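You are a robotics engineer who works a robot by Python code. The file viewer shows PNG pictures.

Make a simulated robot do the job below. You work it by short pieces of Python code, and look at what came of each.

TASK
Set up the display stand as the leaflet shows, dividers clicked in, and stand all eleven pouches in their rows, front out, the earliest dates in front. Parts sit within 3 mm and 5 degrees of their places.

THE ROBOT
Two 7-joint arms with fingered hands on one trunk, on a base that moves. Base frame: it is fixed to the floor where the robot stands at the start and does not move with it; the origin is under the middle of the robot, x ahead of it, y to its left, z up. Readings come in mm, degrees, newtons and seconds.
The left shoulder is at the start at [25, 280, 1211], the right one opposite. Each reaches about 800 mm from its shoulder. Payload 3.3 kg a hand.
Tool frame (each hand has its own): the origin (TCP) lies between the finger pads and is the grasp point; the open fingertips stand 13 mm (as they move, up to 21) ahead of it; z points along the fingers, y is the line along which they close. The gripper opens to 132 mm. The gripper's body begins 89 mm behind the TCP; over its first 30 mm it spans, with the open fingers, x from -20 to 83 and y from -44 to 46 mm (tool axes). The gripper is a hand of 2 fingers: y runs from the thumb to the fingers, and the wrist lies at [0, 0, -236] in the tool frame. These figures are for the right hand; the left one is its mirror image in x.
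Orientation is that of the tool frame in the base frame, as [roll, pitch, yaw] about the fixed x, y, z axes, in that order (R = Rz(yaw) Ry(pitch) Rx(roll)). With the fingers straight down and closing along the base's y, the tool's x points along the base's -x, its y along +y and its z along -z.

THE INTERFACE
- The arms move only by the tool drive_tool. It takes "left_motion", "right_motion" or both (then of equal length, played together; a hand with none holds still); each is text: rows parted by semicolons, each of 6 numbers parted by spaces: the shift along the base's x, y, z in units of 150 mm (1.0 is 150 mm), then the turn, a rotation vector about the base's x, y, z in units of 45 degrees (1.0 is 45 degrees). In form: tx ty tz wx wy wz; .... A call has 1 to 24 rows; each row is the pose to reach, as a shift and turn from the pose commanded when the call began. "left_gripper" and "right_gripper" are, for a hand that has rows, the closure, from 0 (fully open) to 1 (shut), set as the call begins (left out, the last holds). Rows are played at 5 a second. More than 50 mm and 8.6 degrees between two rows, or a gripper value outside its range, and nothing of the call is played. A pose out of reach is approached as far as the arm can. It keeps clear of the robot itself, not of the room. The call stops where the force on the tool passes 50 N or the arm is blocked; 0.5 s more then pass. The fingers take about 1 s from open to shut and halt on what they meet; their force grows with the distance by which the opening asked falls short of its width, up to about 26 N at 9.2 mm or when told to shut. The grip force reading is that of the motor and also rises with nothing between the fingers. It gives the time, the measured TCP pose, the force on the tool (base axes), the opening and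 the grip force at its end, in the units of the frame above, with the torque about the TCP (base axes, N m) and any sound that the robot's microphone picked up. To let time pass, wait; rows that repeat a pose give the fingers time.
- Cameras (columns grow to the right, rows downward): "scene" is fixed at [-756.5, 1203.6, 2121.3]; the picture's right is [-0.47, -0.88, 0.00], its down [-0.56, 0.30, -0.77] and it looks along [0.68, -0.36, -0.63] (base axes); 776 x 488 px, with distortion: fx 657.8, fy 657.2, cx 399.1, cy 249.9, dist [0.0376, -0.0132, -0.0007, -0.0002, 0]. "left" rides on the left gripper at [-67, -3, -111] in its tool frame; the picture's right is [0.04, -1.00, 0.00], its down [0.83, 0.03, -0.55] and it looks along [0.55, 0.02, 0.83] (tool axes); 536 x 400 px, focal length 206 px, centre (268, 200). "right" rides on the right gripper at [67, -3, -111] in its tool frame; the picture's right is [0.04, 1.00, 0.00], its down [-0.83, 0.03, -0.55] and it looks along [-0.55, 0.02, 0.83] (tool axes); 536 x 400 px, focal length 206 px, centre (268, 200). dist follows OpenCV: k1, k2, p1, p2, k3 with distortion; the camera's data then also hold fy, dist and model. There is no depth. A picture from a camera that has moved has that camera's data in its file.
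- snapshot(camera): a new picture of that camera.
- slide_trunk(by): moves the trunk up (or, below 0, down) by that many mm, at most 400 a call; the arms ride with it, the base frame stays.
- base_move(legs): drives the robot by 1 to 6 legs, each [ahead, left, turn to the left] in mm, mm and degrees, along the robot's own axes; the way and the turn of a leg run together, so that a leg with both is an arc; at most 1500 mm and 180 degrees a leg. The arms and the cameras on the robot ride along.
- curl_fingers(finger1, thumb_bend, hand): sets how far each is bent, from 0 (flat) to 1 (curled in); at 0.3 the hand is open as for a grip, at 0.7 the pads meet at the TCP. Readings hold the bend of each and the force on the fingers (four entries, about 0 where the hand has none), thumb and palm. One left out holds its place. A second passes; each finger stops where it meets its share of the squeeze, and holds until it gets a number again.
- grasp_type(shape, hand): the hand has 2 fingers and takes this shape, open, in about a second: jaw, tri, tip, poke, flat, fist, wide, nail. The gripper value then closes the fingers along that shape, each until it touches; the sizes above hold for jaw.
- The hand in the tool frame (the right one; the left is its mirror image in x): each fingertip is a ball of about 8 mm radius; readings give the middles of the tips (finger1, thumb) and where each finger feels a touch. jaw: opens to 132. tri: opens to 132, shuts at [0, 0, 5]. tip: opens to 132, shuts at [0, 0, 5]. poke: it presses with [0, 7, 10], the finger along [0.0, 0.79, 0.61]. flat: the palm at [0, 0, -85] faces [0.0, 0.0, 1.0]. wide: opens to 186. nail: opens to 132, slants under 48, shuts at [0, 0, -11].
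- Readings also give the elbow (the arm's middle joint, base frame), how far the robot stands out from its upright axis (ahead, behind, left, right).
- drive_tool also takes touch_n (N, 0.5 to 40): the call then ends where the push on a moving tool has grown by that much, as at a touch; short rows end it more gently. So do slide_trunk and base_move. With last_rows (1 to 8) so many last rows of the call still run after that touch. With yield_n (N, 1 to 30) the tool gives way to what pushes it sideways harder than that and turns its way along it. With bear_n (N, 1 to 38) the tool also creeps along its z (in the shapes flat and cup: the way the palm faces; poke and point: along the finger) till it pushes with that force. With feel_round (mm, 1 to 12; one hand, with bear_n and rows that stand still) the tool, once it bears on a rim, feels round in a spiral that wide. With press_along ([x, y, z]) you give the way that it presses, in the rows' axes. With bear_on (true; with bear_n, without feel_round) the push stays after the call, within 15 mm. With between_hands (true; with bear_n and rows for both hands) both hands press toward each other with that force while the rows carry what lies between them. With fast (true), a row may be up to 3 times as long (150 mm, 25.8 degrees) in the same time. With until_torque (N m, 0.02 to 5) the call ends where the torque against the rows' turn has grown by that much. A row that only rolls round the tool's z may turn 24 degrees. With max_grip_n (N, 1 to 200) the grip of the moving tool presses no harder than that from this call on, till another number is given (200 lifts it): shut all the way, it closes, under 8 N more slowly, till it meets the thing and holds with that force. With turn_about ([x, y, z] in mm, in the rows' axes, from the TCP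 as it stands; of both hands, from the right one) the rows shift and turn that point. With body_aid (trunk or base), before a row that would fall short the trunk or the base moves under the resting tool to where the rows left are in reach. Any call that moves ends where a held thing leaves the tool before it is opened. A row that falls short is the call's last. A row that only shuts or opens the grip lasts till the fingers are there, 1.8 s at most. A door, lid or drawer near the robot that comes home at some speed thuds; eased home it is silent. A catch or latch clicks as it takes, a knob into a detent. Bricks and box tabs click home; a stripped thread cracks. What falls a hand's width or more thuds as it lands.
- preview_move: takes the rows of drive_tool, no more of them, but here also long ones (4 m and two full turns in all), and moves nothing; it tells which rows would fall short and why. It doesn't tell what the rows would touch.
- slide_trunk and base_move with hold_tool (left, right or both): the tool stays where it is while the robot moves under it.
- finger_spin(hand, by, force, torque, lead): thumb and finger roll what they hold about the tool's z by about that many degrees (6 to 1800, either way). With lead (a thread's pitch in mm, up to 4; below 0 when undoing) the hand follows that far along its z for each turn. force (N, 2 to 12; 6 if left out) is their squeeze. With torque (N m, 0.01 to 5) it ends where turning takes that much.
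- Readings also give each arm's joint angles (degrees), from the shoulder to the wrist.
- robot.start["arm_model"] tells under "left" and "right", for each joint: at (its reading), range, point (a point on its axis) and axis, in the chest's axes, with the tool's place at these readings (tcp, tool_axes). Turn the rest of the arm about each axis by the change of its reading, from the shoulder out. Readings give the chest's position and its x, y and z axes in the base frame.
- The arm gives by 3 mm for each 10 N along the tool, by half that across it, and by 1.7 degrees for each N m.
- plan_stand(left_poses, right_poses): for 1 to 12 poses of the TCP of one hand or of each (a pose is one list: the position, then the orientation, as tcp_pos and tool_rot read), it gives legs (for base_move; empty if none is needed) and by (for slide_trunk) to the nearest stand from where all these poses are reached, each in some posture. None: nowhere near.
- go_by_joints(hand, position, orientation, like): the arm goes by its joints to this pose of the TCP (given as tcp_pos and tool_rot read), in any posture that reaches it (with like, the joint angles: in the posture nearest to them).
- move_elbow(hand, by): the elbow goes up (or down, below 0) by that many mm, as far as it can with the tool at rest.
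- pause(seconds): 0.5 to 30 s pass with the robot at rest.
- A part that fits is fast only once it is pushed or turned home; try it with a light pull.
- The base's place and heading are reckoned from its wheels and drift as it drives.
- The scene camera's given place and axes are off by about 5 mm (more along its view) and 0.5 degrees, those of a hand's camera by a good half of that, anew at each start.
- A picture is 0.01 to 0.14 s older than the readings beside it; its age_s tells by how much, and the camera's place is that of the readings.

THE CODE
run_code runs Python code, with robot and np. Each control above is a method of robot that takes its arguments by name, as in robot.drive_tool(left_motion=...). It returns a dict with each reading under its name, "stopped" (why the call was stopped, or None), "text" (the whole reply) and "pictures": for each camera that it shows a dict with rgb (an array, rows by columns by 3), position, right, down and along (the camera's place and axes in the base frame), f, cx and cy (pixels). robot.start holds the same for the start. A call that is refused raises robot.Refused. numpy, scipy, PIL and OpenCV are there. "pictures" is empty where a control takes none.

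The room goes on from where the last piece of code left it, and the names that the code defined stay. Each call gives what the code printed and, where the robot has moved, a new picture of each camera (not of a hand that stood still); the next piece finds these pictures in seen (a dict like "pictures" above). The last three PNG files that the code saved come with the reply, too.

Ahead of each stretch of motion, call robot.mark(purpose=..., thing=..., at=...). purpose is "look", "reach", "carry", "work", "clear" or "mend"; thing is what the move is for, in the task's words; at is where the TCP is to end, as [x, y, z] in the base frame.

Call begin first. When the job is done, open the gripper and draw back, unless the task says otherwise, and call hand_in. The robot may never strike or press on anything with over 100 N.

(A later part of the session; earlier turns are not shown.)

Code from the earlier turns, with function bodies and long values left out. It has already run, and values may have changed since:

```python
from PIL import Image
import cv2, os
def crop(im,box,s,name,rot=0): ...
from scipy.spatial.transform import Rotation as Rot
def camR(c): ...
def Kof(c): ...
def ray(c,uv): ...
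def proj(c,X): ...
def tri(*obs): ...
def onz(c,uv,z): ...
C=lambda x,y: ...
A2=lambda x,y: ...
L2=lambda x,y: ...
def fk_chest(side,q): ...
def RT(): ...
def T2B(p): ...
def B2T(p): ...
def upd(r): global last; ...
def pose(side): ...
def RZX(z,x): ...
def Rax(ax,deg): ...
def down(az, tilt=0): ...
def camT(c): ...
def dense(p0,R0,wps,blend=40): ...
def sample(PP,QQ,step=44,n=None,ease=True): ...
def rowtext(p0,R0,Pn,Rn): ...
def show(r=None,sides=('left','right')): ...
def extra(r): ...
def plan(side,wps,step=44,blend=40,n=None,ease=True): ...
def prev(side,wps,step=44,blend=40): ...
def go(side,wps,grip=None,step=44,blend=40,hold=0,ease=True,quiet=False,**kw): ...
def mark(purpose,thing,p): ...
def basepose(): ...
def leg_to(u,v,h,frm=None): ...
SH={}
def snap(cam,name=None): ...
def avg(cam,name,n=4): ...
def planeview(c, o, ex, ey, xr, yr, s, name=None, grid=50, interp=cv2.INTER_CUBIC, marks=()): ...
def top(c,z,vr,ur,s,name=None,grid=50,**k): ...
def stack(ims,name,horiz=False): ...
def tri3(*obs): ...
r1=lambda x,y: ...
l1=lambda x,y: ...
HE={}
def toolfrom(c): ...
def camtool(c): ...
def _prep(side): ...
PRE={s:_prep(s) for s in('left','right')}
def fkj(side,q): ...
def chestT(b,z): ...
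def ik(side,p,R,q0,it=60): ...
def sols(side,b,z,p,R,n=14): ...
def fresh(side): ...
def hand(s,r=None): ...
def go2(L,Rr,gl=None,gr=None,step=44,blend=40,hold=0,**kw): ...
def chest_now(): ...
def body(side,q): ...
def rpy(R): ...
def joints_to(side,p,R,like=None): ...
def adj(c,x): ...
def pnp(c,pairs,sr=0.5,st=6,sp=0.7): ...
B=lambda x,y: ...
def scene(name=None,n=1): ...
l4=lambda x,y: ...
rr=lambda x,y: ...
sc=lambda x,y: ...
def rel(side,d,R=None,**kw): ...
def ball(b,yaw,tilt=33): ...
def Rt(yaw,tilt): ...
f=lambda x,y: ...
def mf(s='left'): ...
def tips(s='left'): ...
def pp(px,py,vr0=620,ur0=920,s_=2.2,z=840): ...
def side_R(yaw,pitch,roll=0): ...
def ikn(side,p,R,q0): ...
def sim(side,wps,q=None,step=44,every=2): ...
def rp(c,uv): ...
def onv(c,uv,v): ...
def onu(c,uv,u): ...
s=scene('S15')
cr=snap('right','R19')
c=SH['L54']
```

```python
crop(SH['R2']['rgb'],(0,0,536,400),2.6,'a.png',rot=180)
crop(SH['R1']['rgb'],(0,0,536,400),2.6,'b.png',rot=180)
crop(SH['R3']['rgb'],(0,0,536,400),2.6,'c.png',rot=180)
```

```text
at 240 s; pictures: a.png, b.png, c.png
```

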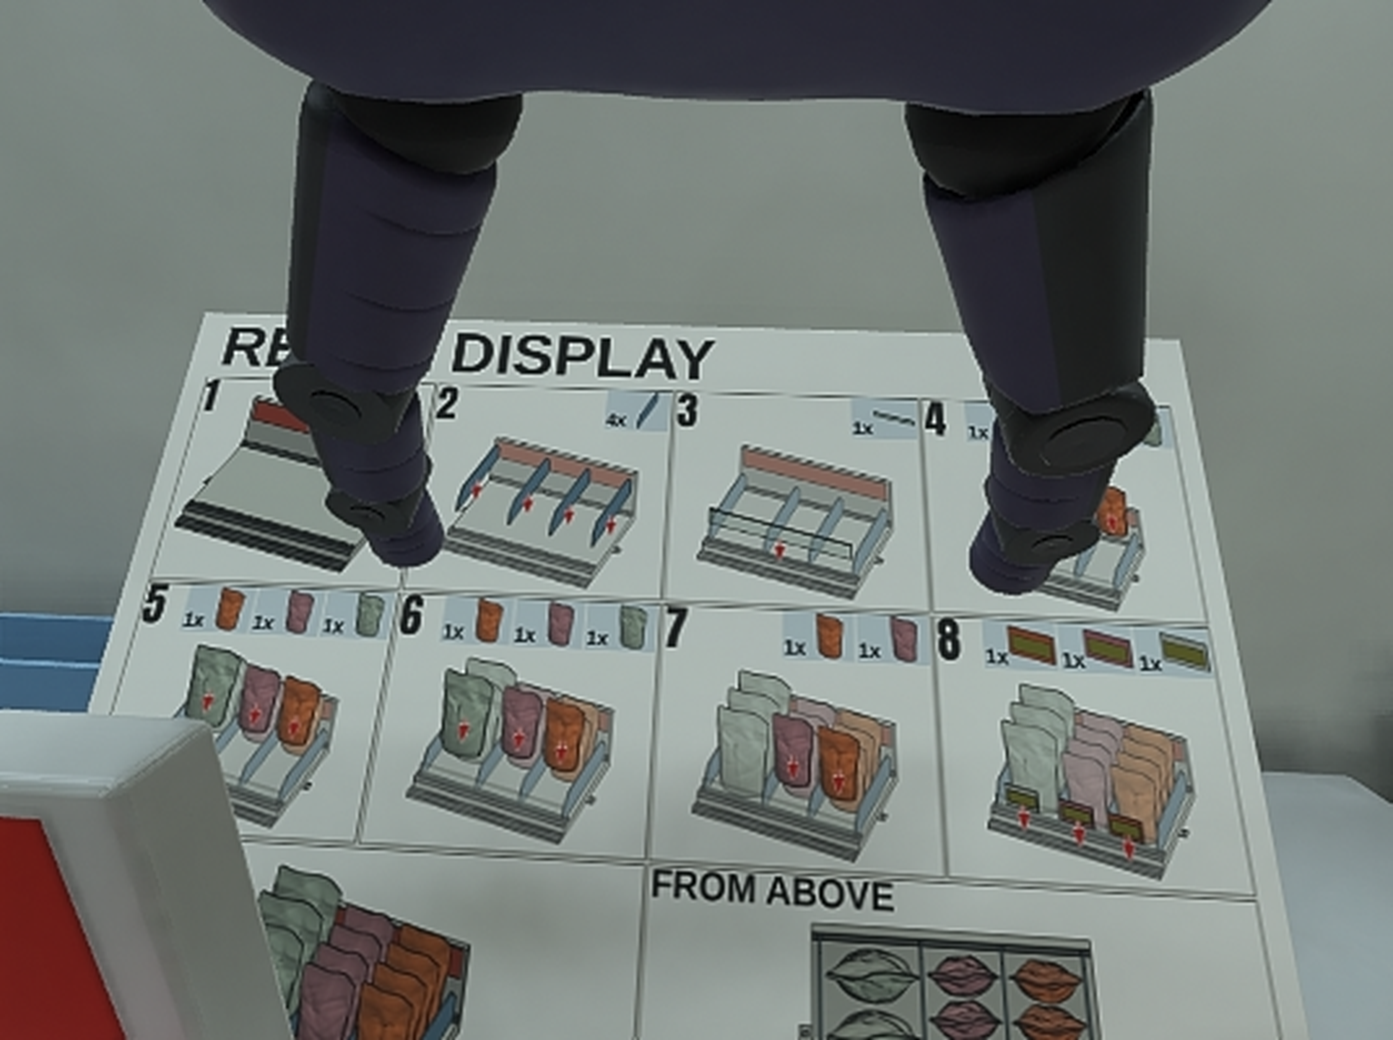

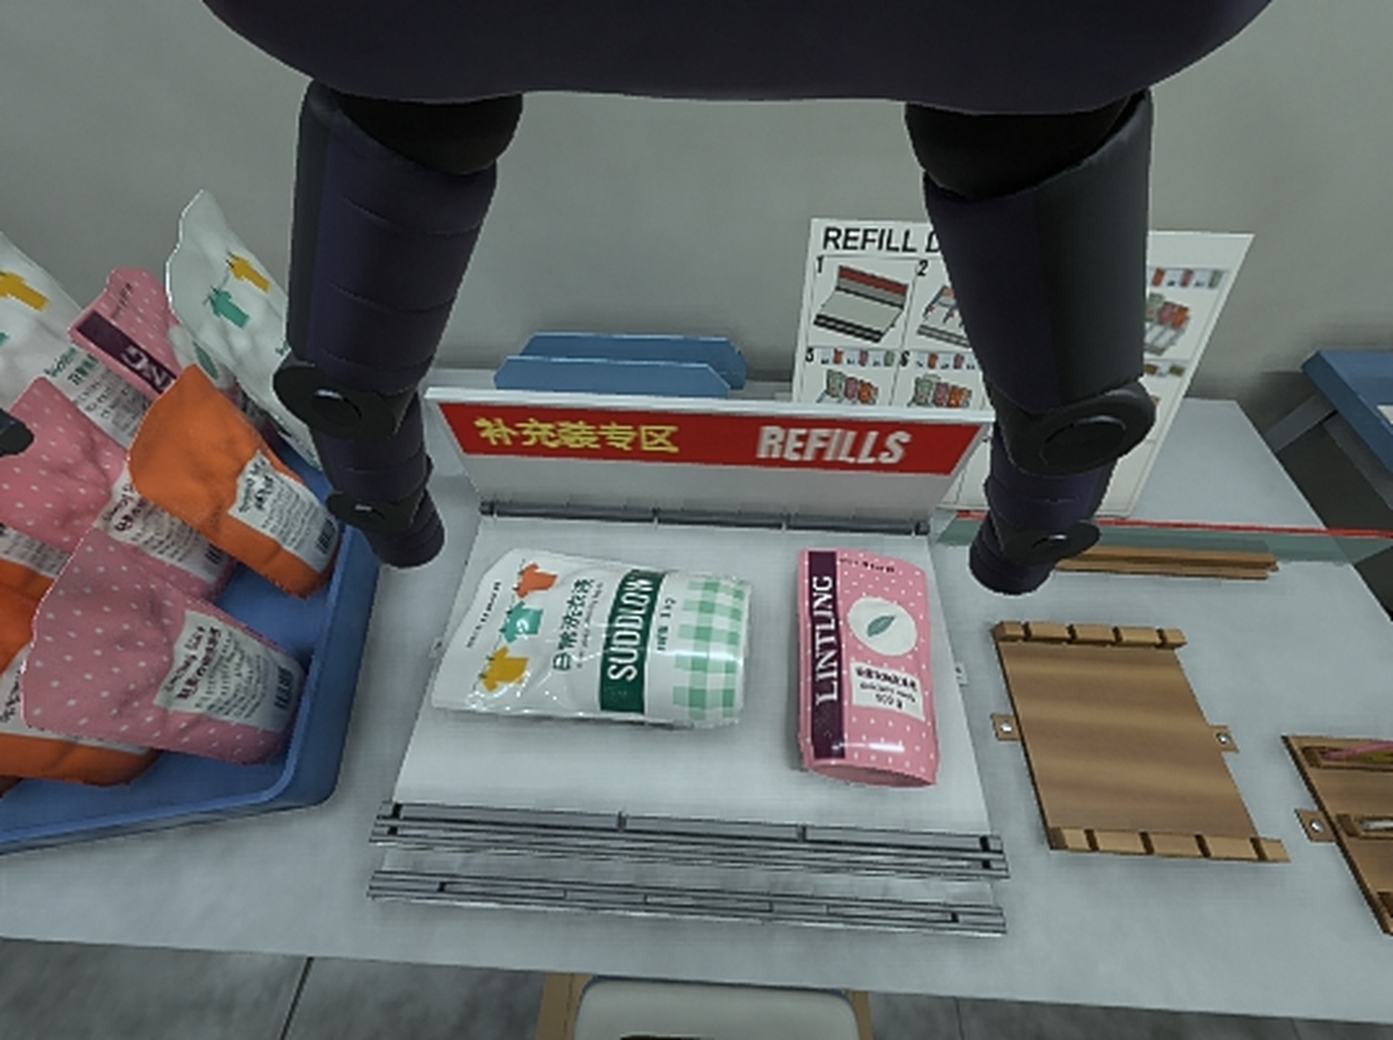

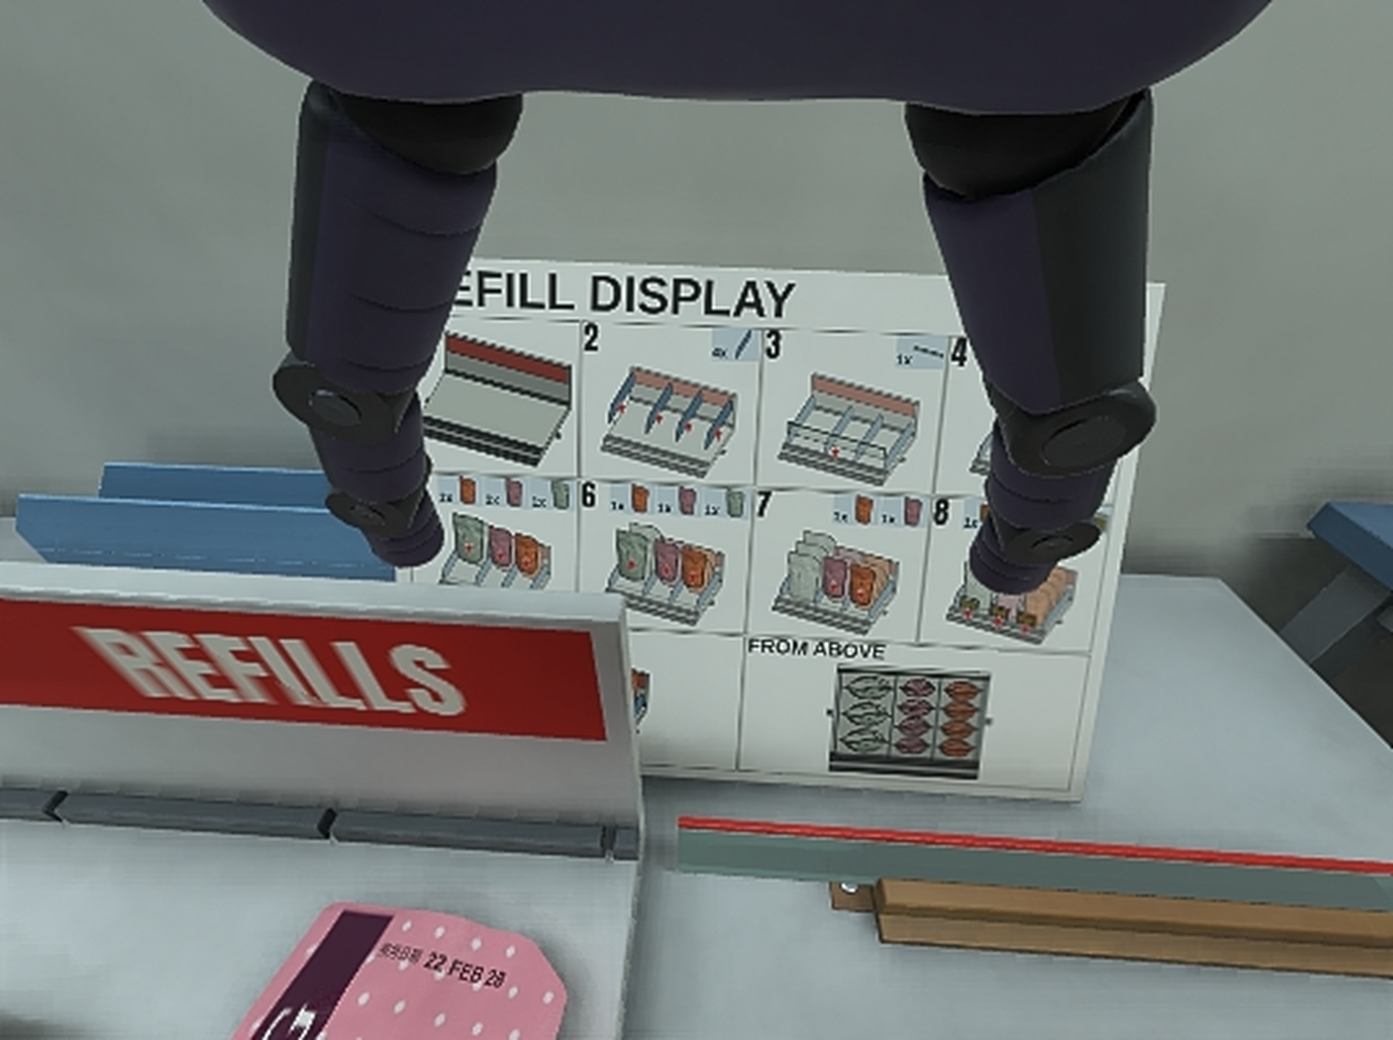

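```python
import time
# finger outline from the hand camera (tool frame)
def toolray(cam,uv):
    t,Rc=HE[cam];d=Rc@np.array([(uv[0]-268)/206,(uv[1]-200)/206,1.]);return t,d
for nm,uv in [('w82 f knuckle outer',(102,250)),('w82 th knuckle outer',(458,243)),('w82 f base',(110,360)),('w2 f kn',(146,232)),('w2 th kn',(388,222)),('w2 f base',(124,355)),('w50 f kn',(120,240)),('w50 th kn',(437,232))]:
    t,d=toolray('left',uv);print(nm,np.round(t+d*(-10-t[0])/d[0],1))
def pickR(tilt,az=-90): # divider along v, wrist leaning toward the robot by tilt
    return Rax([0,1,0],-tilt)@down(az,0)
print(np.round(pickR(20),2))
PK=[((910,215,828),0),((971,247,828),5),((1034,253,828),15),((1085,230,828),22)]
def best(side,b,z,p,R,n=6):
    s_=sols(side,b,z,p,R,n);return round(s_[0][0]) if s_ else -1
t0=time.time()
for b,z in [((290,60,-45),1211),((290,120,-50),1211),((290,120,-50),1160),((290,160,-60),1211),((290,160,-60),1160),((290,100,-60),1211),((290,200,-70),1211),((290,140,-70),1211)]:
    a=[best('left',b,z,p,pickR(t)) for p,t in PK]
    a2=[best('left',b,z,(p[0]-30,p[1],1042),pickR(t)) for p,t in PK]
    pl=[best('left',b,z,(681,v,850),down(0)) for v in (363,182,36,-110)]
    pl2=[best('left',b,z,(681,v,950),down(0)) for v in (363,182,36,-110)]
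    print(b,z,a,a2,pl,pl2)
print(time.time()-t0)
```

```text
w82 f knuckle outer [-10.   62.6 -55. ]
w82 th knuckle outer [-10.  -71.  -56.6]
w82 f base [-10.   36.1 -90.8]
w2 f kn [-10.   50.2 -45.4]
w2 th kn [-10.  -51.9 -43.7]
w2 f base [-10.   33.3 -89.8]
w50 f kn [-10.   58.8 -49.8]
w50 th kn [-10.  -67.5 -50.6]
[[ 0.  -0.9  0.3]
 [-1.  -0.   0. ]
 [ 0.  -0.3 -0.9]]
(290, 60, -45) 1211 [18, 6, 23, 36] [9, 10, 21, 23] [5, -1, 5, -1] [-1, -1, 1, 6]
(290, 120, -50) 1211 [20, 20, 12, 28] [13, 31, 14, 33] [-1, -1, 8, -1] [-1, -1, 1, 18]
(290, 120, -50) 1160 [20, 11, 29, 24] [8, 7, 24, 16] [-1, -1, 5, 8] [-1, -1, 6, 4]
(290, 160, -60) 1211 [16, 17, 23, 26] [13, 17, 17, 9] [-1, -1, -1, 1] [-1, -1, -1, -1]
(290, 160, -60) 1160 [2, 17, 13, 20] [4, 17, 10, 4] [-1, -1, 14, 10] [-1, -1, 2, -1]
(290, 100, -60) 1211 [31, 27, 35, 20] [1, 31, 7, 3] [2, -1, 2, 5] [-1, -1, -1, 13]
(290, 200, -70) 1211 [40, 23, 31, 30] [12, 9, 15, 4] [-1, -1, 8, -1] [-1, -1, 6, -1]
(290, 140, -70) 1211 [29, 34, 42, 46] [25, 1, 18, 7] [1, -1, 4, -1] [-1, -1, -1, 1]
27.08848547935486
at 240 s; pictures: none, as the robot has not moved
```

```python
RG=PRE['left'][4]
def ikc(side,b,z,p,R,q0,it=80):
    # IK with a pull toward the middle of the joint ranges
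    c_,Rc=chestT(b,z);p=Rc.T@(np.array(p,float)-c_);R=Rc.T@R
    rg=PRE[side][4];q=np.array(q0,float);mid=rg.mean(1);hw=(rg[:,1]-rg[:,0])/2
    for k in range(it):
        pp_,RR,pts,ax=fkj(side,q);e=np.r_[(p-pp_)/250,Rot.from_matrix(R@RR.T).as_rotvec()]
        J=np.r_[np.cross(ax,pp_-pts).T/250,ax.T];Ji=J.T@np.linalg.inv(J@J.T+.002*np.eye(6))
        m=np.minimum(q-rg[:,0],rg[:,1]-q);g=-np.sign(q-mid)*np.exp(-np.maximum(m,0)/15)*(0.25 if k<it-15 else 0)
        dq=Ji@e+(np.eye(7)-Ji@J)@g;dq*=min(1,.4/np.abs(dq).max());q=np.clip(q+np.degrees(dq),rg[:,0],rg[:,1])
    pp_,RR,pts,ax=fkj(side,q);err=np.linalg.norm(pp_-p)+np.degrees(np.linalg.norm(Rot.from_matrix(R@RR.T).as_rotvec()))
    m=np.min(np.minimum(q-rg[:,0],rg[:,1]-q))
    return (round(m) if err<1.5 else -round(err)),q,pts@Rc.T+c_
QN=[100,35,-100,90,-50,25,50]
def ev(b,z,L,side='left',q0=None): return [ikc(side,b,z,p,R,q0 or QN,50)[0] for p,R in L]
t0=time.time()
for b in [(284,95,0),(290,125,-25),(290,60,-25),(290,60,-35),(290,0,-35),(285,255,-65),(285,255,-55),(290,180,-50)]:
  for z in (1211,1271,1330):
    print(b,z,'pick',ev(b,z,[(p,pickR(t)) for p,t in PK]),'up',ev(b,z,[((p[0]-30,p[1],1042),pickR(t)) for p,t in PK]),'place',ev(b,z,[((681,v,850),down(0)) for v in (363,182,36,-110)]),'over',ev(b,z,[((681,v,980),down(0)) for v in (363,182,36,-110)]))
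print(time.time()-t0)
```

```text
(284, 95, 0) 1211 pick [-212, -223, -235, -259] up [-165, -199, -219, -235] place [21, 22, -82, -217] over [18, 24, -52, -228]
(284, 95, 0) 1271 pick [-233, -241, -249, -268] up [-171, -204, -223, -237] place [23, 22, -116, -177] over [19, 23, -60, -223]
(284, 95, 0) 1330 pick [-242, -250, -258, -279] up [-178, -211, -226, -241] place [25, 20, -113, -184] over [21, 23, -78, -246]
(290, 125, -25) 1211 pick [14, -81, -173, -210] up [8, -10, -47, -153] place [12, 22, 22, -76] over [2, 21, 24, -74]
(290, 125, -25) 1271 pick [0, -152, -167, -191] up [13, 10, 6, -108] place [19, 22, 21, -115] over [6, 21, 23, -84]
(290, 125, -25) 1330 pick [-133, -162, -164, -187] up [16, 16, 12, -101] place [27, 24, 20, -168] over [11, 22, 22, -80]
(290, 60, -25) 1211 pick [20, -8, -114, -170] up [8, 4, 2, -85] place [7, 19, 23, 4] over [-86, 12, 24, 6]
(290, 60, -25) 1271 pick [18, -92, -127, -153] up [11, 11, 16, -15] place [20, 21, 23, 1] over [-47, 13, 23, 6]
(290, 60, -25) 1330 pick [-31, -129, -139, -153] up [15, 15, 20, 0] place [32, 24, 23, -54] over [5, 18, 23, 5]
(290, 60, -35) 1211 pick [19, 21, 29, 5] up [2, 1, 6, 11] place [8, 7, 22, 21] over [-6, -9, 22, 22]
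(290, 60, -35) 1271 pick [25, 28, 18, -72] up [6, 6, 11, 16] place [16, 17, 22, 20] over [1, 0, 22, 22]
(290, 60, -35) 1330 pick [31, 11, -70, -129] up [10, 11, 16, 22] place [26, 25, 24, 17] over [6, 6, 22, 21]
(290, 0, -35) 1211 pick [18, 21, 30, 11] up [0, 0, 3, 10] place [14, 4, 18, 23] over [7, -33, 11, 23]
(290, 0, -35) 1271 pick [25, 29, 19, -62] up [1, 3, 9, 15] place [22, 13, 21, 22] over [8, -23, 12, 23]
(290, 0, -35) 1330 pick [32, 14, -46, -66] up [6, 9, 15, 22] place [31, 24, 24, 23] over [13, 2, 17, 23]
(285, 255, -65) 1211 pick [15, 17, 23, 30] up [-119, -161, -132, -12] place [-101, 4, 20, 19] over [-167, -34, 17, 17]
(285, 255, -65) 1271 pick [25, 28, 35, 40] up [-62, -116, -60, -2] place [0, 13, 22, 21] over [-185, -23, 18, 18]
(285, 255, -65) 1330 pick [35, 38, 43, 30] up [-17, -39, 0, 9] place [12, 25, 24, 10] over [-118, 2, 20, 19]
(285, 255, -55) 1211 pick [18, 19, 24, 30] up [1, 0, 0, 5] place [-58, 15, 21, -48] over [-121, 7, 20, -25]
(285, 255, -55) 1271 pick [24, 26, 32, 21] up [4, 2, 5, 10] place [3, 21, 22, -125] over [-100, 9, 21, -11]
(285, 255, -55) 1330 pick [31, 34, 27, -62] up [9, 8, 11, 16] place [15, 24, 23, -181] over [-68, 14, 21, -38]
(290, 180, -50) 1211 pick [17, 19, 25, 31] up [0, 0, 0, 5] place [-50, 6, 21, 19] over [-125, -15, 21, 19]
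(290, 180, -50) 1271 pick [24, 27, 33, 30] up [2, 1, 4, 10] place [4, 16, 22, 16] over [-119, -3, 21, 20]
(290, 180, -50) 1330 pick [31, 35, 34, -40] up [7, 6, 10, 16] place [16, 24, 24, 8] over [-62, 5, 21, 19]
15.947297096252441
at 240 s; pictures: none, as the robot has not moved
```

```python
t0=time.time()
PK=[((910,215,828),0),((971,247,828),8),((1034,253,828),18),((1085,230,828),25)]
for b in [(285,70,-33),(285,50,-36),(285,80,-38),(285,100,-40),(270,80,-42)]:
  for z in (1225,1271):
    print(b,z,'pick',ev(b,z,[(p,pickR(t)) for p,t in PK]),'up',ev(b,z,[((p[0]-10,p[1],1042),pickR(t+8)) for p,t in PK]),'x',ev(b,z,[((790,150,1042),pickR(8,-80)),((720,150,950),pickR(0,-60)),((720,60,1042),pickR(0,-60))]),'place',ev(b,z,[((681,v,850),down(0)) for v in (363,182,36,-110)]),'over',ev(b,z,[((681,v,zz),down(0)) for v,zz in ((363,890),(182,890),(36,950),(-110,950))]))
print(time.time()-t0)
b=(285,70,-35)
for p,R in [((910,215,828),pickR(0)),((1085,230,828),pickR(25)),((900,215,1042),pickR(8)),((681,363,850),down(0)),((681,182,850),down(0)),((681,-110,850),down(0))]:
    m,q,pts=ikc('left',b,1250,p,R,QN);print(p,m,np.round(q),'sh',np.round(pts[1]),'el',np.round(pts[3]),'wr',np.round(pts[5]))
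```

```text
(285, 70, -33) 1225 pick [20, 24, 30, -40] up [6, 8, 13, 19] x [11, 16, 19] place [11, 14, 22, 16] over [6, 9, 22, 17]
(285, 70, -33) 1271 pick [24, 30, 16, -86] up [9, 11, 17, 23] x [13, 17, 20] place [18, 20, 23, 14] over [12, 14, 22, 17]
(285, 50, -36) 1225 pick [20, 24, 32, 20] up [2, 4, 10, 17] x [7, 12, 17] place [11, 9, 22, 22] over [6, 3, 21, 22]
(285, 50, -36) 1271 pick [25, 30, 30, -44] up [5, 8, 14, 22] x [9, 14, 18] place [17, 16, 22, 21] over [12, 9, 21, 22]
(285, 80, -38) 1225 pick [20, 24, 31, 24] up [3, 4, 9, 16] x [8, 13, 17] place [7, 9, 22, 21] over [2, 4, 22, 22]
(285, 80, -38) 1271 pick [25, 29, 35, -6] up [6, 7, 14, 21] x [10, 15, 19] place [14, 16, 22, 20] over [8, 10, 22, 21]
(285, 100, -40) 1225 pick [20, 23, 31, 29] up [3, 3, 8, 15] x [8, 13, 18] place [5, 9, 22, 20] over [-2, 4, 22, 21]
(285, 100, -40) 1271 pick [25, 29, 37, 12] up [6, 7, 12, 20] x [10, 16, 19] place [12, 16, 22, 19] over [6, 10, 22, 21]
(270, 80, -42) 1225 pick [19, 24, 32, 24] up [0, 0, 7, 15] x [4, 10, 15] place [9, 8, 21, 21] over [4, 3, 20, 21]
(270, 80, -42) 1271 pick [25, 30, 35, 1] up [2, 4, 12, 20] x [6, 13, 16] place [15, 15, 22, 22] over [10, 9, 20, 21]
8.317267417907715
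(910, 215, 828) 22 [  86.   47. -116.   60.  -62.   11.  -38.] sh [ 467.  282. 1251.] el [ 756.  317. 1220.] wr [ 910.  215. 1064.]
(1085, 230, 828) -35 [  73.   27. -147.   11.  -19.   34.  -17.] sh [ 467.  282. 1251.] el [ 737.  240. 1146.] wr [ 983.  223. 1043.]
(900, 215, 1042) 6 [ 131.   53. -132.   90.  -78.   15.  -24.] sh [ 467.  282. 1251.] el [ 725.  370. 1359.] wr [ 867.  215. 1276.]
(681, 363, 850) 13 [ 50.  98. -85. 131. -58. -18.  63.] sh [ 467.  282. 1251.] el [ 629.  525. 1261.] wr [ 681.  363. 1086.]
(681, 182, 850) 15 [  92.   53. -120.  129.  -66.  -18.  107.] sh [ 467.  282. 1251.] el [ 752.  349. 1240.] wr [ 681.  182. 1086.]
(681, -110, 850) 18 [  91.   -5. -119.   65.  -63.   12.  107.] sh [ 467.  282. 1251.] el [ 676.   77. 1237.] wr [ 681. -110. 1086.]
at 240 s; pictures: none, as the robot has not moved
```

```python
p,R=pose('left')
W=[(p-125*R[:,2]+[0,0,5],R),((655,330,1010),down(-15,-50)),((690,300,1075),down(-52,0))]
prev('left',W);sim('left',W)
```

```text
18 rows: left hand would fall short: row 7, 8, 9, 10, 11, 12, 13, 14, 15, 16, 17, 18 (row 7: joint 4 at its end (1 is at the shoulder); short by 15.0 mm and 6.0 degrees; another posture of the arm reaches the last pose; with body_aid the robot looks for a place from which the rows are in reach)
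left fingertips at the last pose, as now bent (base frame): [[539.0, 463.0, 1069.0], [587.0, 535.0, 1069.0]]
0 [763. 423. 941.] [22, 43, -82, 100, 75, -28, -56] wr [530. 391. 965.] el [ 393.  551. 1055.]
2 [680. 410. 954.] [5, 44, -77, 117, 83, -19, -74] wr [447. 380. 981.] el [ 330.  556. 1043.]
4 [661. 380. 975.] [6, 49, -78, 137, 80, -33, -88] wr [ 436.  380. 1049.] el [ 333.  577. 1062.]
5 no ik [659. 366. 985.]
6 no ik [658. 352. 995.]
7 no ik [ 656.  339. 1004.]
8 no ik [ 657.  329. 1013.]
9 no ik [ 661.  325. 1021.]
10 no ik [ 665.  321. 1028.]
11 no ik [ 669.  318. 1036.]
12 no ik [ 673.  314. 1044.]
13 no ik [ 677.  311. 1051.]
14 no ik [ 681.  307. 1059.]
15 no ik [ 685.  304. 1067.]
16 no ik [ 689.  301. 1072.]
17 no ik [ 690.  300. 1075.]
at 240 s; pictures: scene
```

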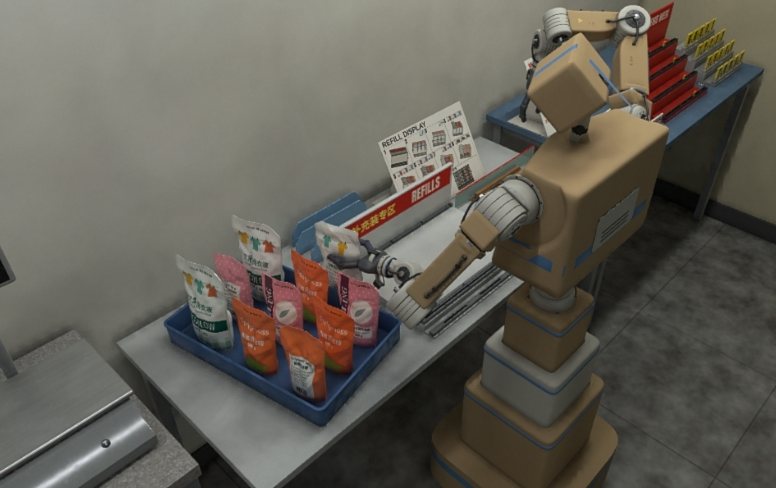

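```python
p,R=pose('left')
W=[(p-112*R[:,2]+[0,0,0],R),((690,335,940),side_R(-8,16,90)),((765,270,985),side_R(-25,45,90)),((770,300,1060),down(-45,-8))]
prev('left',W);sim('left',W,every=1)
```

```text
17 rows: every row is in reach
left fingertips at the last pose, as now bent (base frame): [[620.0, 485.0, 1054.0], [659.0, 562.0, 1054.0]]
0 [763. 423. 940.] [22, 43, -82, 100, 75, -28, -56] wr [530. 391. 963.] el [ 393.  550. 1055.]
1 [723. 417. 944.] [17, 43, -85, 107, 82, -25, -64] wr [490. 385. 968.] el [ 374.  554. 1050.]
2 [686. 402. 947.] [9, 44, -81, 115, 83, -20, -71] wr [452. 379. 976.] el [ 343.  556. 1045.]
3 [684. 373. 944.] [10, 46, -83, 119, 78, -23, -73] wr [451. 373. 989.] el [ 347.  563. 1051.]
4 [690. 346. 942.] [14, 47, -84, 122, 71, -29, -71] wr [ 462.  369. 1003.] el [ 359.  570. 1060.]
5 [701. 326. 947.] [20, 50, -84, 126, 62, -38, -67] wr [ 482.  365. 1028.] el [ 378.  578. 1074.]
6 [716. 312. 956.] [29, 53, -83, 128, 45, -50, -56] wr [ 510.  361. 1060.] el [ 404.  589. 1099.]
7 [732. 299. 965.] [43, 56, -81, 128, 10, -57, -25] wr [ 540.  356. 1091.] el [ 434.  600. 1137.]
8 [748. 285. 975.] [56, 53, -76, 125, -33, -53, 9] wr [ 574.  350. 1121.] el [ 475.  588. 1166.]
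9 [760. 275. 985.] [65, 47, -73, 119, -54, -44, 23] wr [ 606.  344. 1150.] el [ 507.  568. 1185.]
10 [766. 275. 996.] [72, 44, -72, 114, -66, -34, 28] wr [ 632.  343. 1179.] el [ 527.  554. 1207.]
11 [ 767.  279. 1009.] [78, 41, -71, 108, -74, -25, 28] wr [ 653.  343. 1206.] el [ 541.  542. 1228.]
12 [ 767.  284. 1021.] [83, 37, -72, 101, -81, -17, 25] wr [ 675.  341. 1231.] el [ 554.  527. 1248.]
13 [ 768.  289. 1034.] [91, 33, -78, 93, -83, -8, 20] wr [ 698.  337. 1254.] el [ 564.  510. 1280.]
14 [ 769.  294. 1046.] [100, 29, -88, 84, -83, 3, 15] wr [ 721.  331. 1275.] el [ 571.  487. 1315.]
15 [ 770.  298. 1056.] [105, 24, -96, 76, -83, 11, 9] wr [ 739.  326. 1288.] el [ 575.  464. 1339.]
16 [ 770.  300. 1060.] [108, 21, -100, 72, -83, 16, 7] wr [ 747.  323. 1294.] el [ 576.  451. 1349.]
at 240 s; pictures: scene
```

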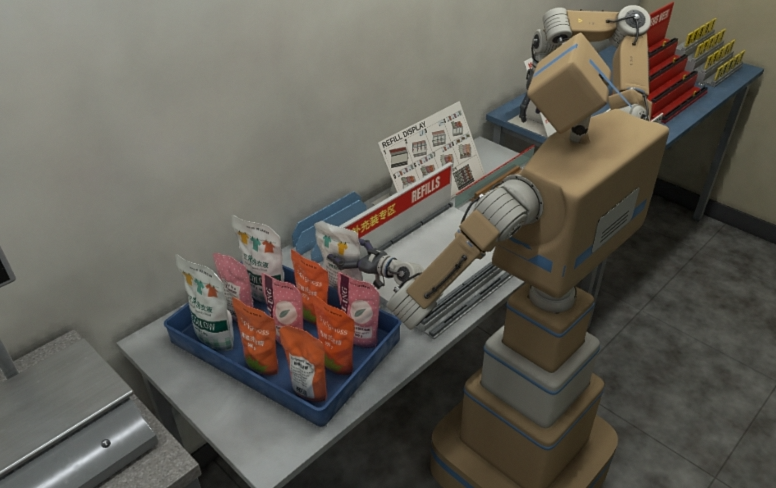

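```python
p,R=pose('left')
mark('clear','white pouch',p-108*R[:,2]+[0,6,0])
r=go('left',[(p-15*R[:,2]+[0,6,0],R),(p-108*R[:,2]+[0,8,0],R)],step=24,blend=10)
s=scene('S16');crop(s['rgb'],(260,170,460,360),5,'b.png')
```

```text
>> left joints allow a turn about the tool's z of: [100.0, -250.0]
t 241.4 stopped: None {}
left p [681.8 420.1 947.2] z [0.986, 0.135, -0.099] x [0.098, 0.013, 0.995] F [0.2 1.4 0.7] M [-0.03, -0.01, -0.02] w 70.0 gf 0.0 
   q [-2.8, 42.6, -66.2, 116.2, 75.7, -14.9, -72.6] elbow [ 306.9  552.7 1038.2]
at 242 s; pictures: scene, left, b.png
```

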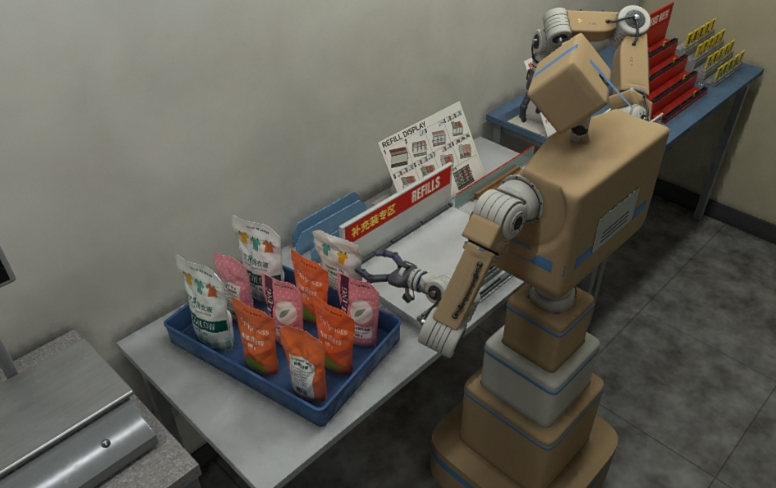

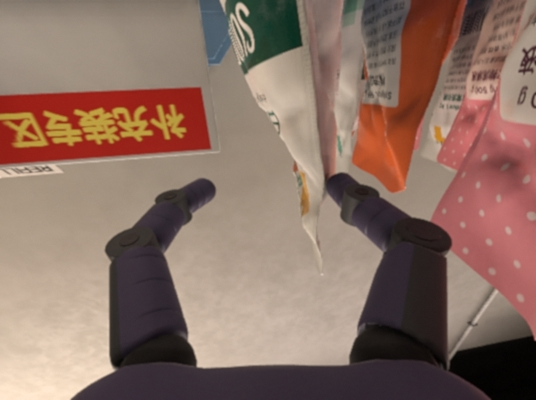

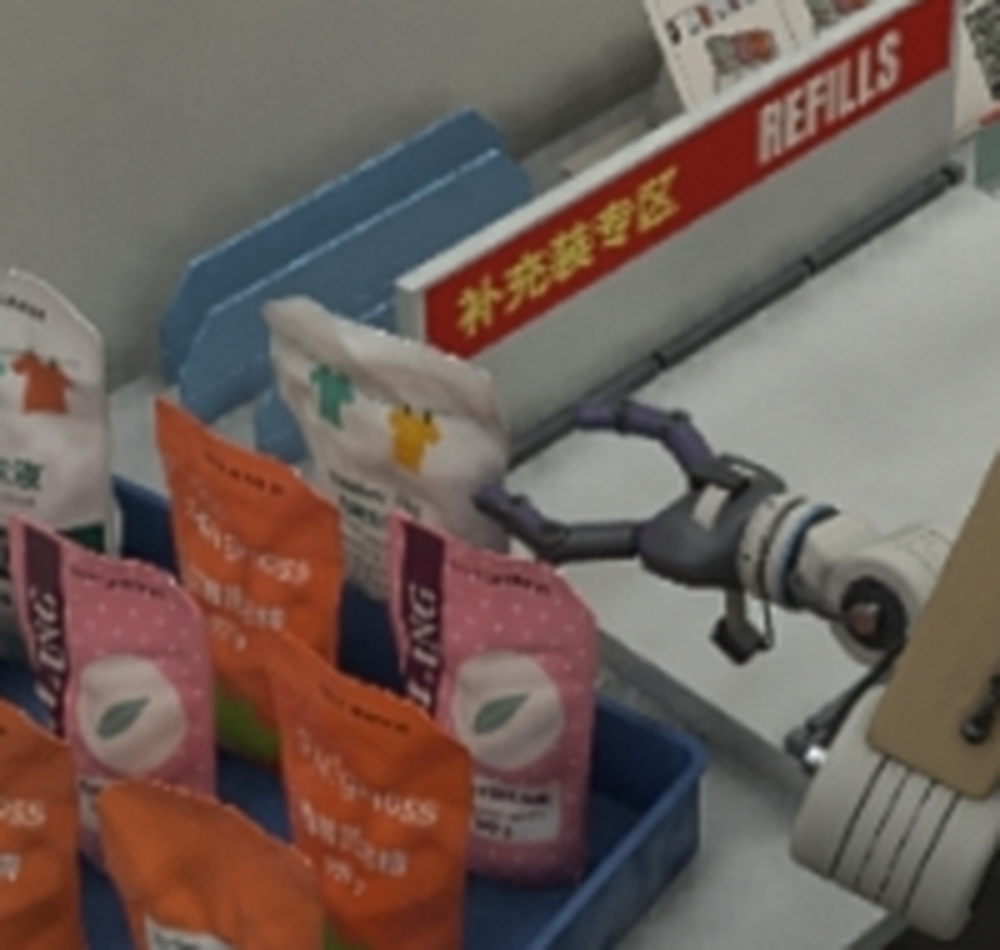

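```python
r=upd(robot.pause(seconds=0.5));print(mf(),tips('left'))
c=avg('left','L55',2);s=scene('S17',2);cr=avg('right','R20',2)
crop(c['rgb'],(180,0,420,300),4,'a.png');crop(s['rgb'],(290,210,400,310),8,'b.png');crop(cr['rgb'],(470,120,536,220),8,'c.png')
```

```text
[-0.1  0.3 -0. ] [array([692.8, 378.1, 946.5]), array([680.8, 462.9, 947.2])]
at 242 s; pictures: scene, a.png, b.png, c.png
```

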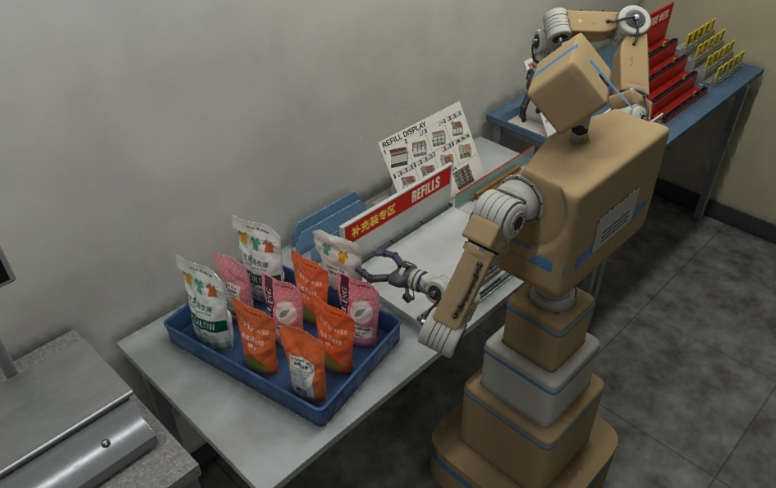

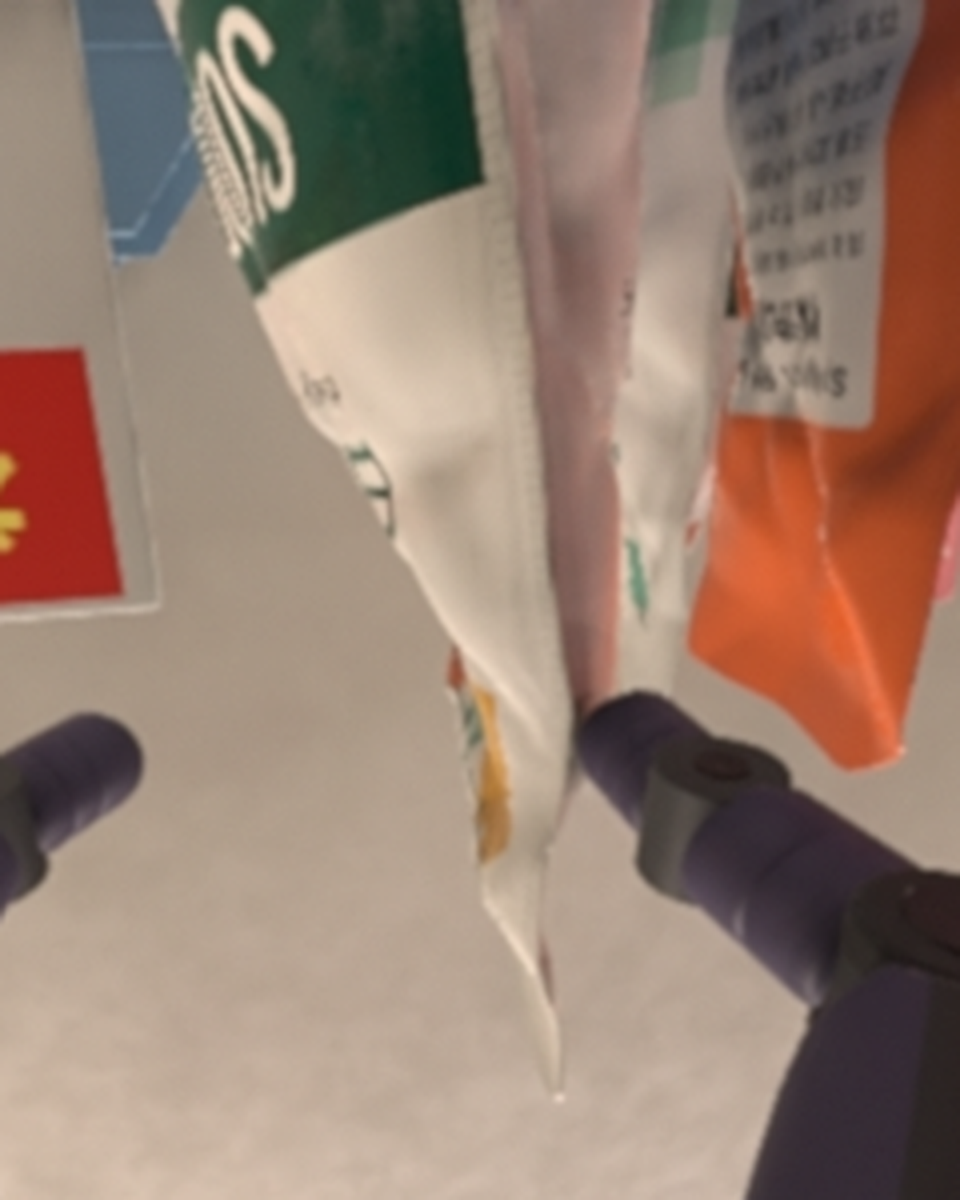

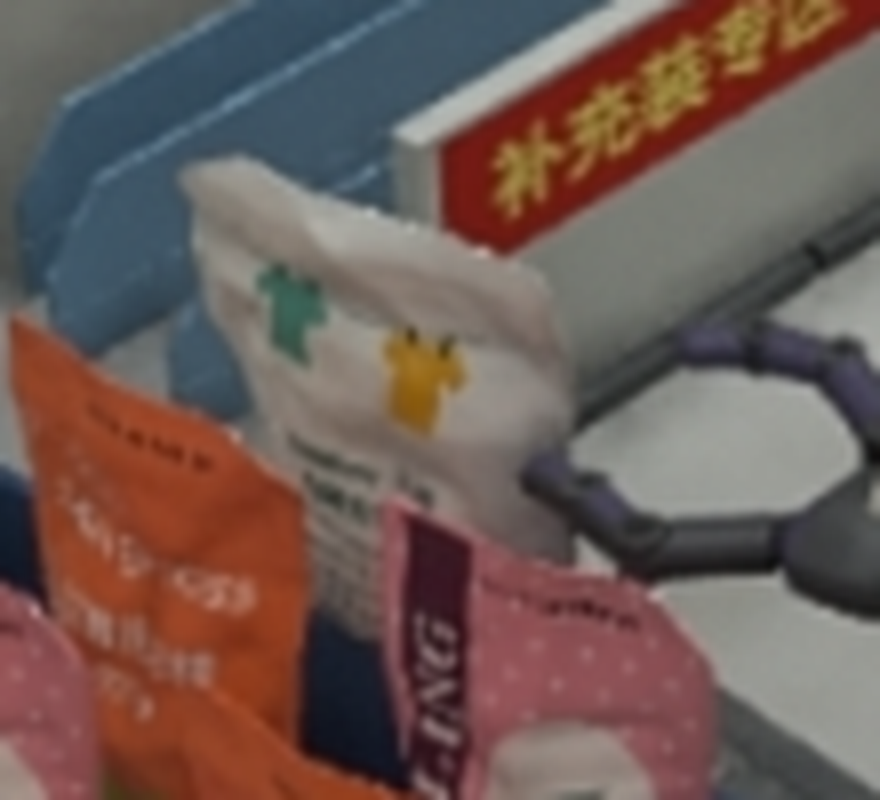

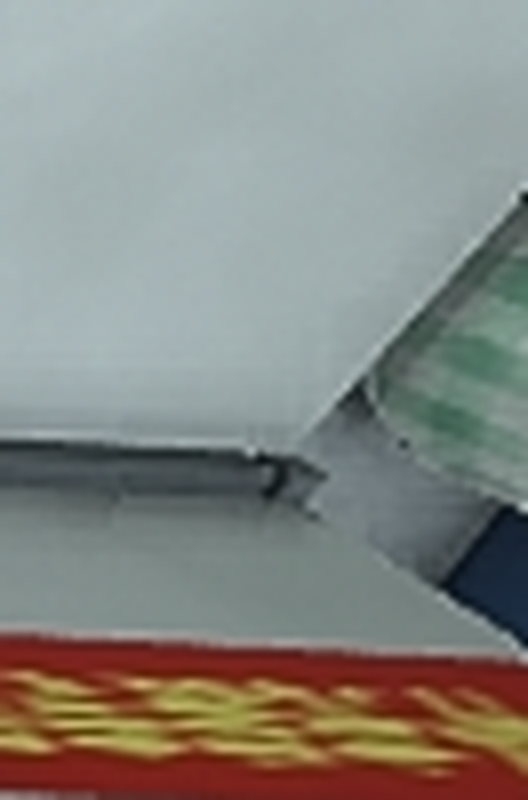

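```python
c=SH['L55'];s=SH['S17'];cr=SH['R20']
print('top near',tri((c,(319.75,275)),(s,(357.5,244.4))))
print('band top seam',[onu(c,(180+500/4,178/4),u_) for u_ in (715,730)])
print('seam mid',[onu(c,(180+555/4,700/4),u_) for u_ in (705,720)])
print('front band top',[onu(c,(180+258/4,297/4),u_) for u_ in (780,800)])
for uv in [(470+440/8,120+315/8),(470+372/8,120+385/8),(470+405/8,120+445/8)]:
    print([onz(cr,uv,z_) for z_ in (770,790,805)])
print('deck edge',onz(cr,(470+400/8,120+340/8),790),onz(cr,(470+500/8,120+225/8),790))
print('far top',[onv(s,(290+185/8,210+170/8),v_) for v_ in (460,480,500)])
```

```text
top near (array([ 682.6,  460.1, 1032.2]), array([0.1, 0.1]))
band top seam [array([715. , 449.6, 870. ]), array([730. , 454. , 867.6])]
seam mid [array([705. , 461. , 951.4]), array([720. , 466.9, 957.5])]
front band top [array([780. , 414.2, 880.1]), array([800. , 415. , 878.8])]
[array([787.7, 415.8, 770. ]), array([778.7, 388.4, 790. ]), array([771.9, 367.8, 805. ])]
[array([813.7, 414. , 770. ]), array([803.6, 386.7, 790. ]), array([796. , 366.2, 805. ])]
[array([835.9, 443.4, 770. ]), array([824.8, 414.9, 790. ]), array([816.6, 393.5, 805. ])]
deck edge [787.6 382.9 790. ] [749.  382.3 790. ]
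far top [array([870.5, 460. , 977.9]), array([ 843.9,  480. , 1002.9]), array([ 817.3,  500. , 1027.9])]
at 242 s; pictures: none, as the robot has not moved
```

```python
r=upd(robot.pause(seconds=3));c2=avg('left','L56',2)
a=cv2.cvtColor(SH['L55']['rgb'],cv2.COLOR_RGB2GRAY).astype(np.float32);b=cv2.cvtColor(c2['rgb'],cv2.COLOR_RGB2GRAY).astype(np.float32)
for box in [(225,10,320,90),(280,150,325,230),(300,230,335,285)]:
    x0,y0,x1,y1=box;print(box,cv2.phaseCorrelate(a[y0:y1,x0:x1].copy(),b[y0:y1,x0:x1].copy()))
crop(c2['rgb'],(180,0,420,300),4,'a.png')
```

```text
(225, 10, 320, 90) ((1.297187453039939, 0.45201963518742616), 0.9578138714035352)
(280, 150, 325, 230) ((1.8344994852993146, -0.1650304247663854), 0.9597864903344049)
(300, 230, 335, 285) ((0.72983193303984, -0.26038976167044225), 0.6155136227607727)
at 245 s; pictures: scene, a.png
```

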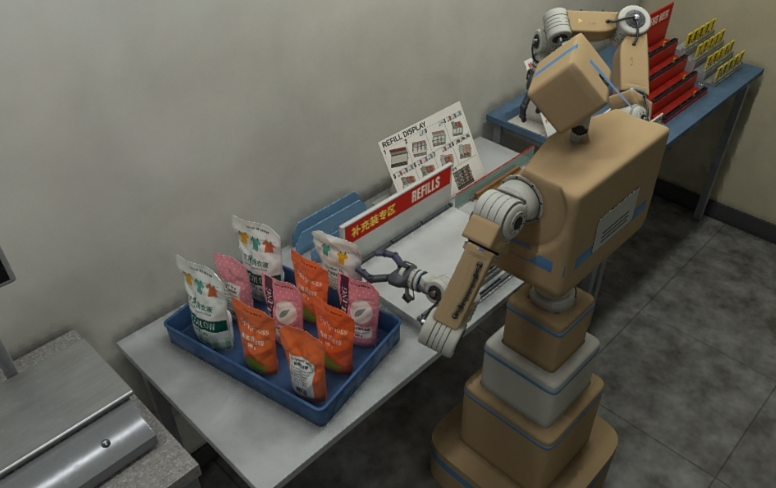

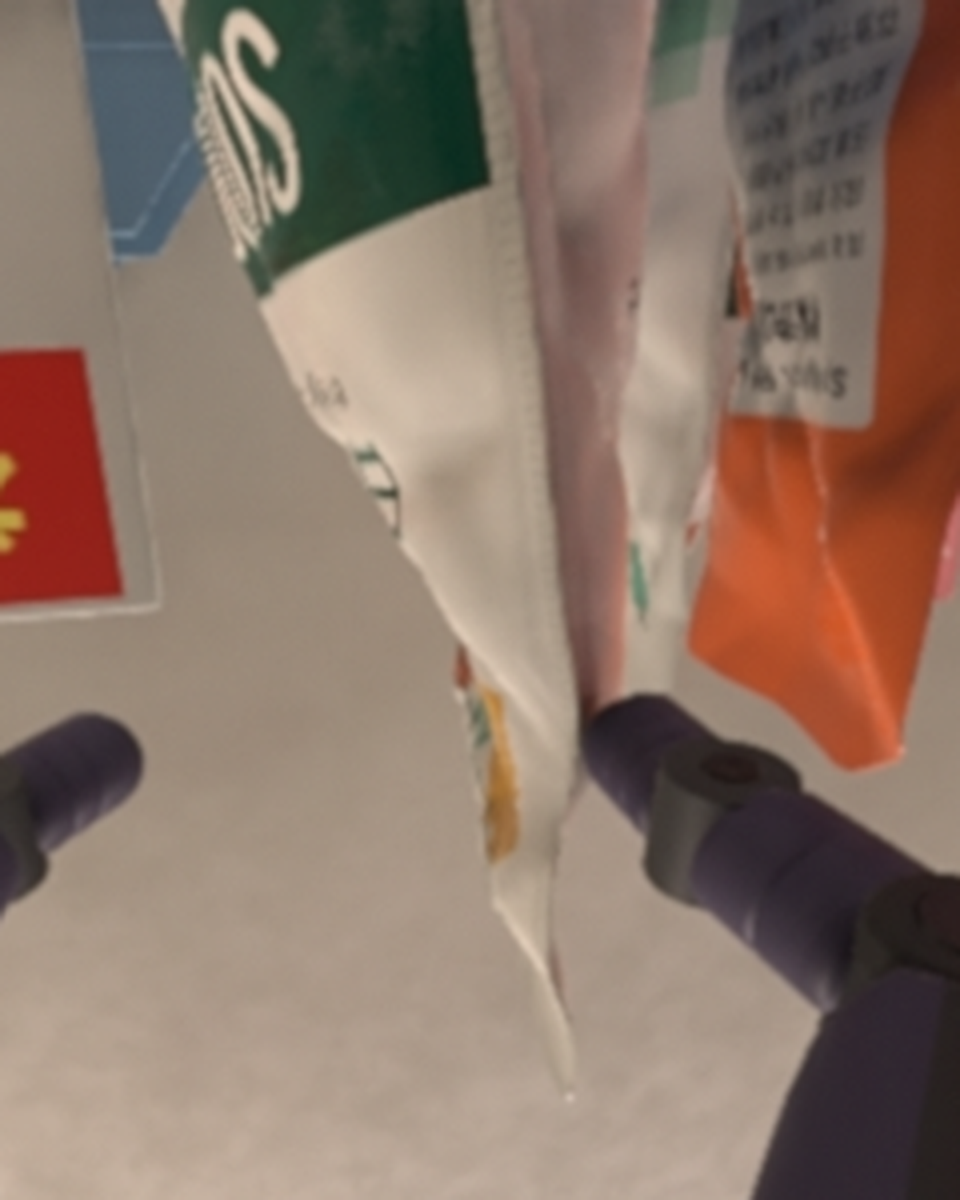

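```python
for k,pts_,uu in [('L52',[(188,90),(165,0),(368,90),(400,0)],790),('L51',[(186,80),(165,0),(362,80),(392,0)],762),('L56',[(245,74),(220,0),(341,50),(342,5)],785)]:
    print(k,[np.round(onu(SH[k],uv,uu-15)) for uv in pts_])
top(SH['L45'],835,(560,340),(960,660),3,'a.png',20)
```

```text
L52 [array([775., 387., 884.]), array([775., 385., 855.]), array([775., 469., 887.]), array([775., 476., 855.])]
L51 [array([747., 388., 919.]), array([747., 386., 894.]), array([747., 464., 922.]), array([747., 472., 896.])]
L56 [array([770., 414., 881.]), array([770., 400., 834.]), array([770., 497., 866.]), array([770., 494., 837.])]
at 245 s; pictures: a.png
```

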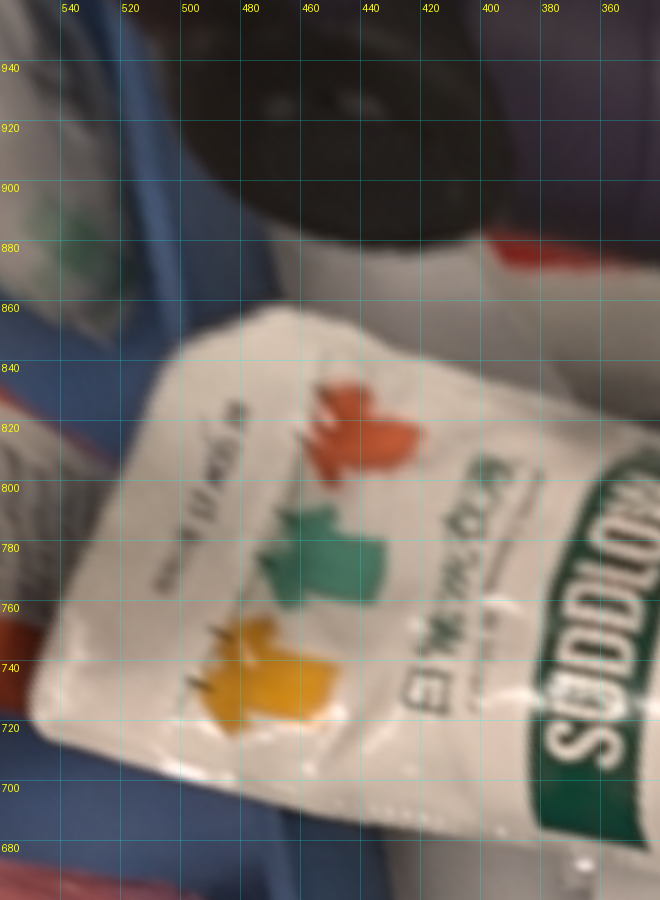

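```python
mark('mend','white pouch',(755,464,938))
r=go('left',[((690,440,945),side_R(11,6,90)),((755,464,938),side_R(13,6,90))],grip=0.36,step=26,blend=15)
c=snap('left','L57');crop(c['rgb'],(0,0,536,400),2,'a.png');print(tips('left'))
```

```text
>> left joints allow a turn about the tool's z of: [110.0, -260.0]
t 247.5 stopped: None {}
left p [754.8 462.9 937.6] z [0.968, 0.227, -0.103] x [0.1, 0.024, 0.995] F [-0.1 -0.2  0.8] M [0.02, -0.02, -0.03] w 83.9 gf 0.1 
   q [2.4, 38.6, -52.5, 102.8, 62.0, -20.8, -63.3] elbow [ 331.3  539.6 1030.9]
[array([770.8, 415.5, 937.7]), array([747.9, 514.2, 937.2])]
at 248 s; pictures: scene, left, a.png
```

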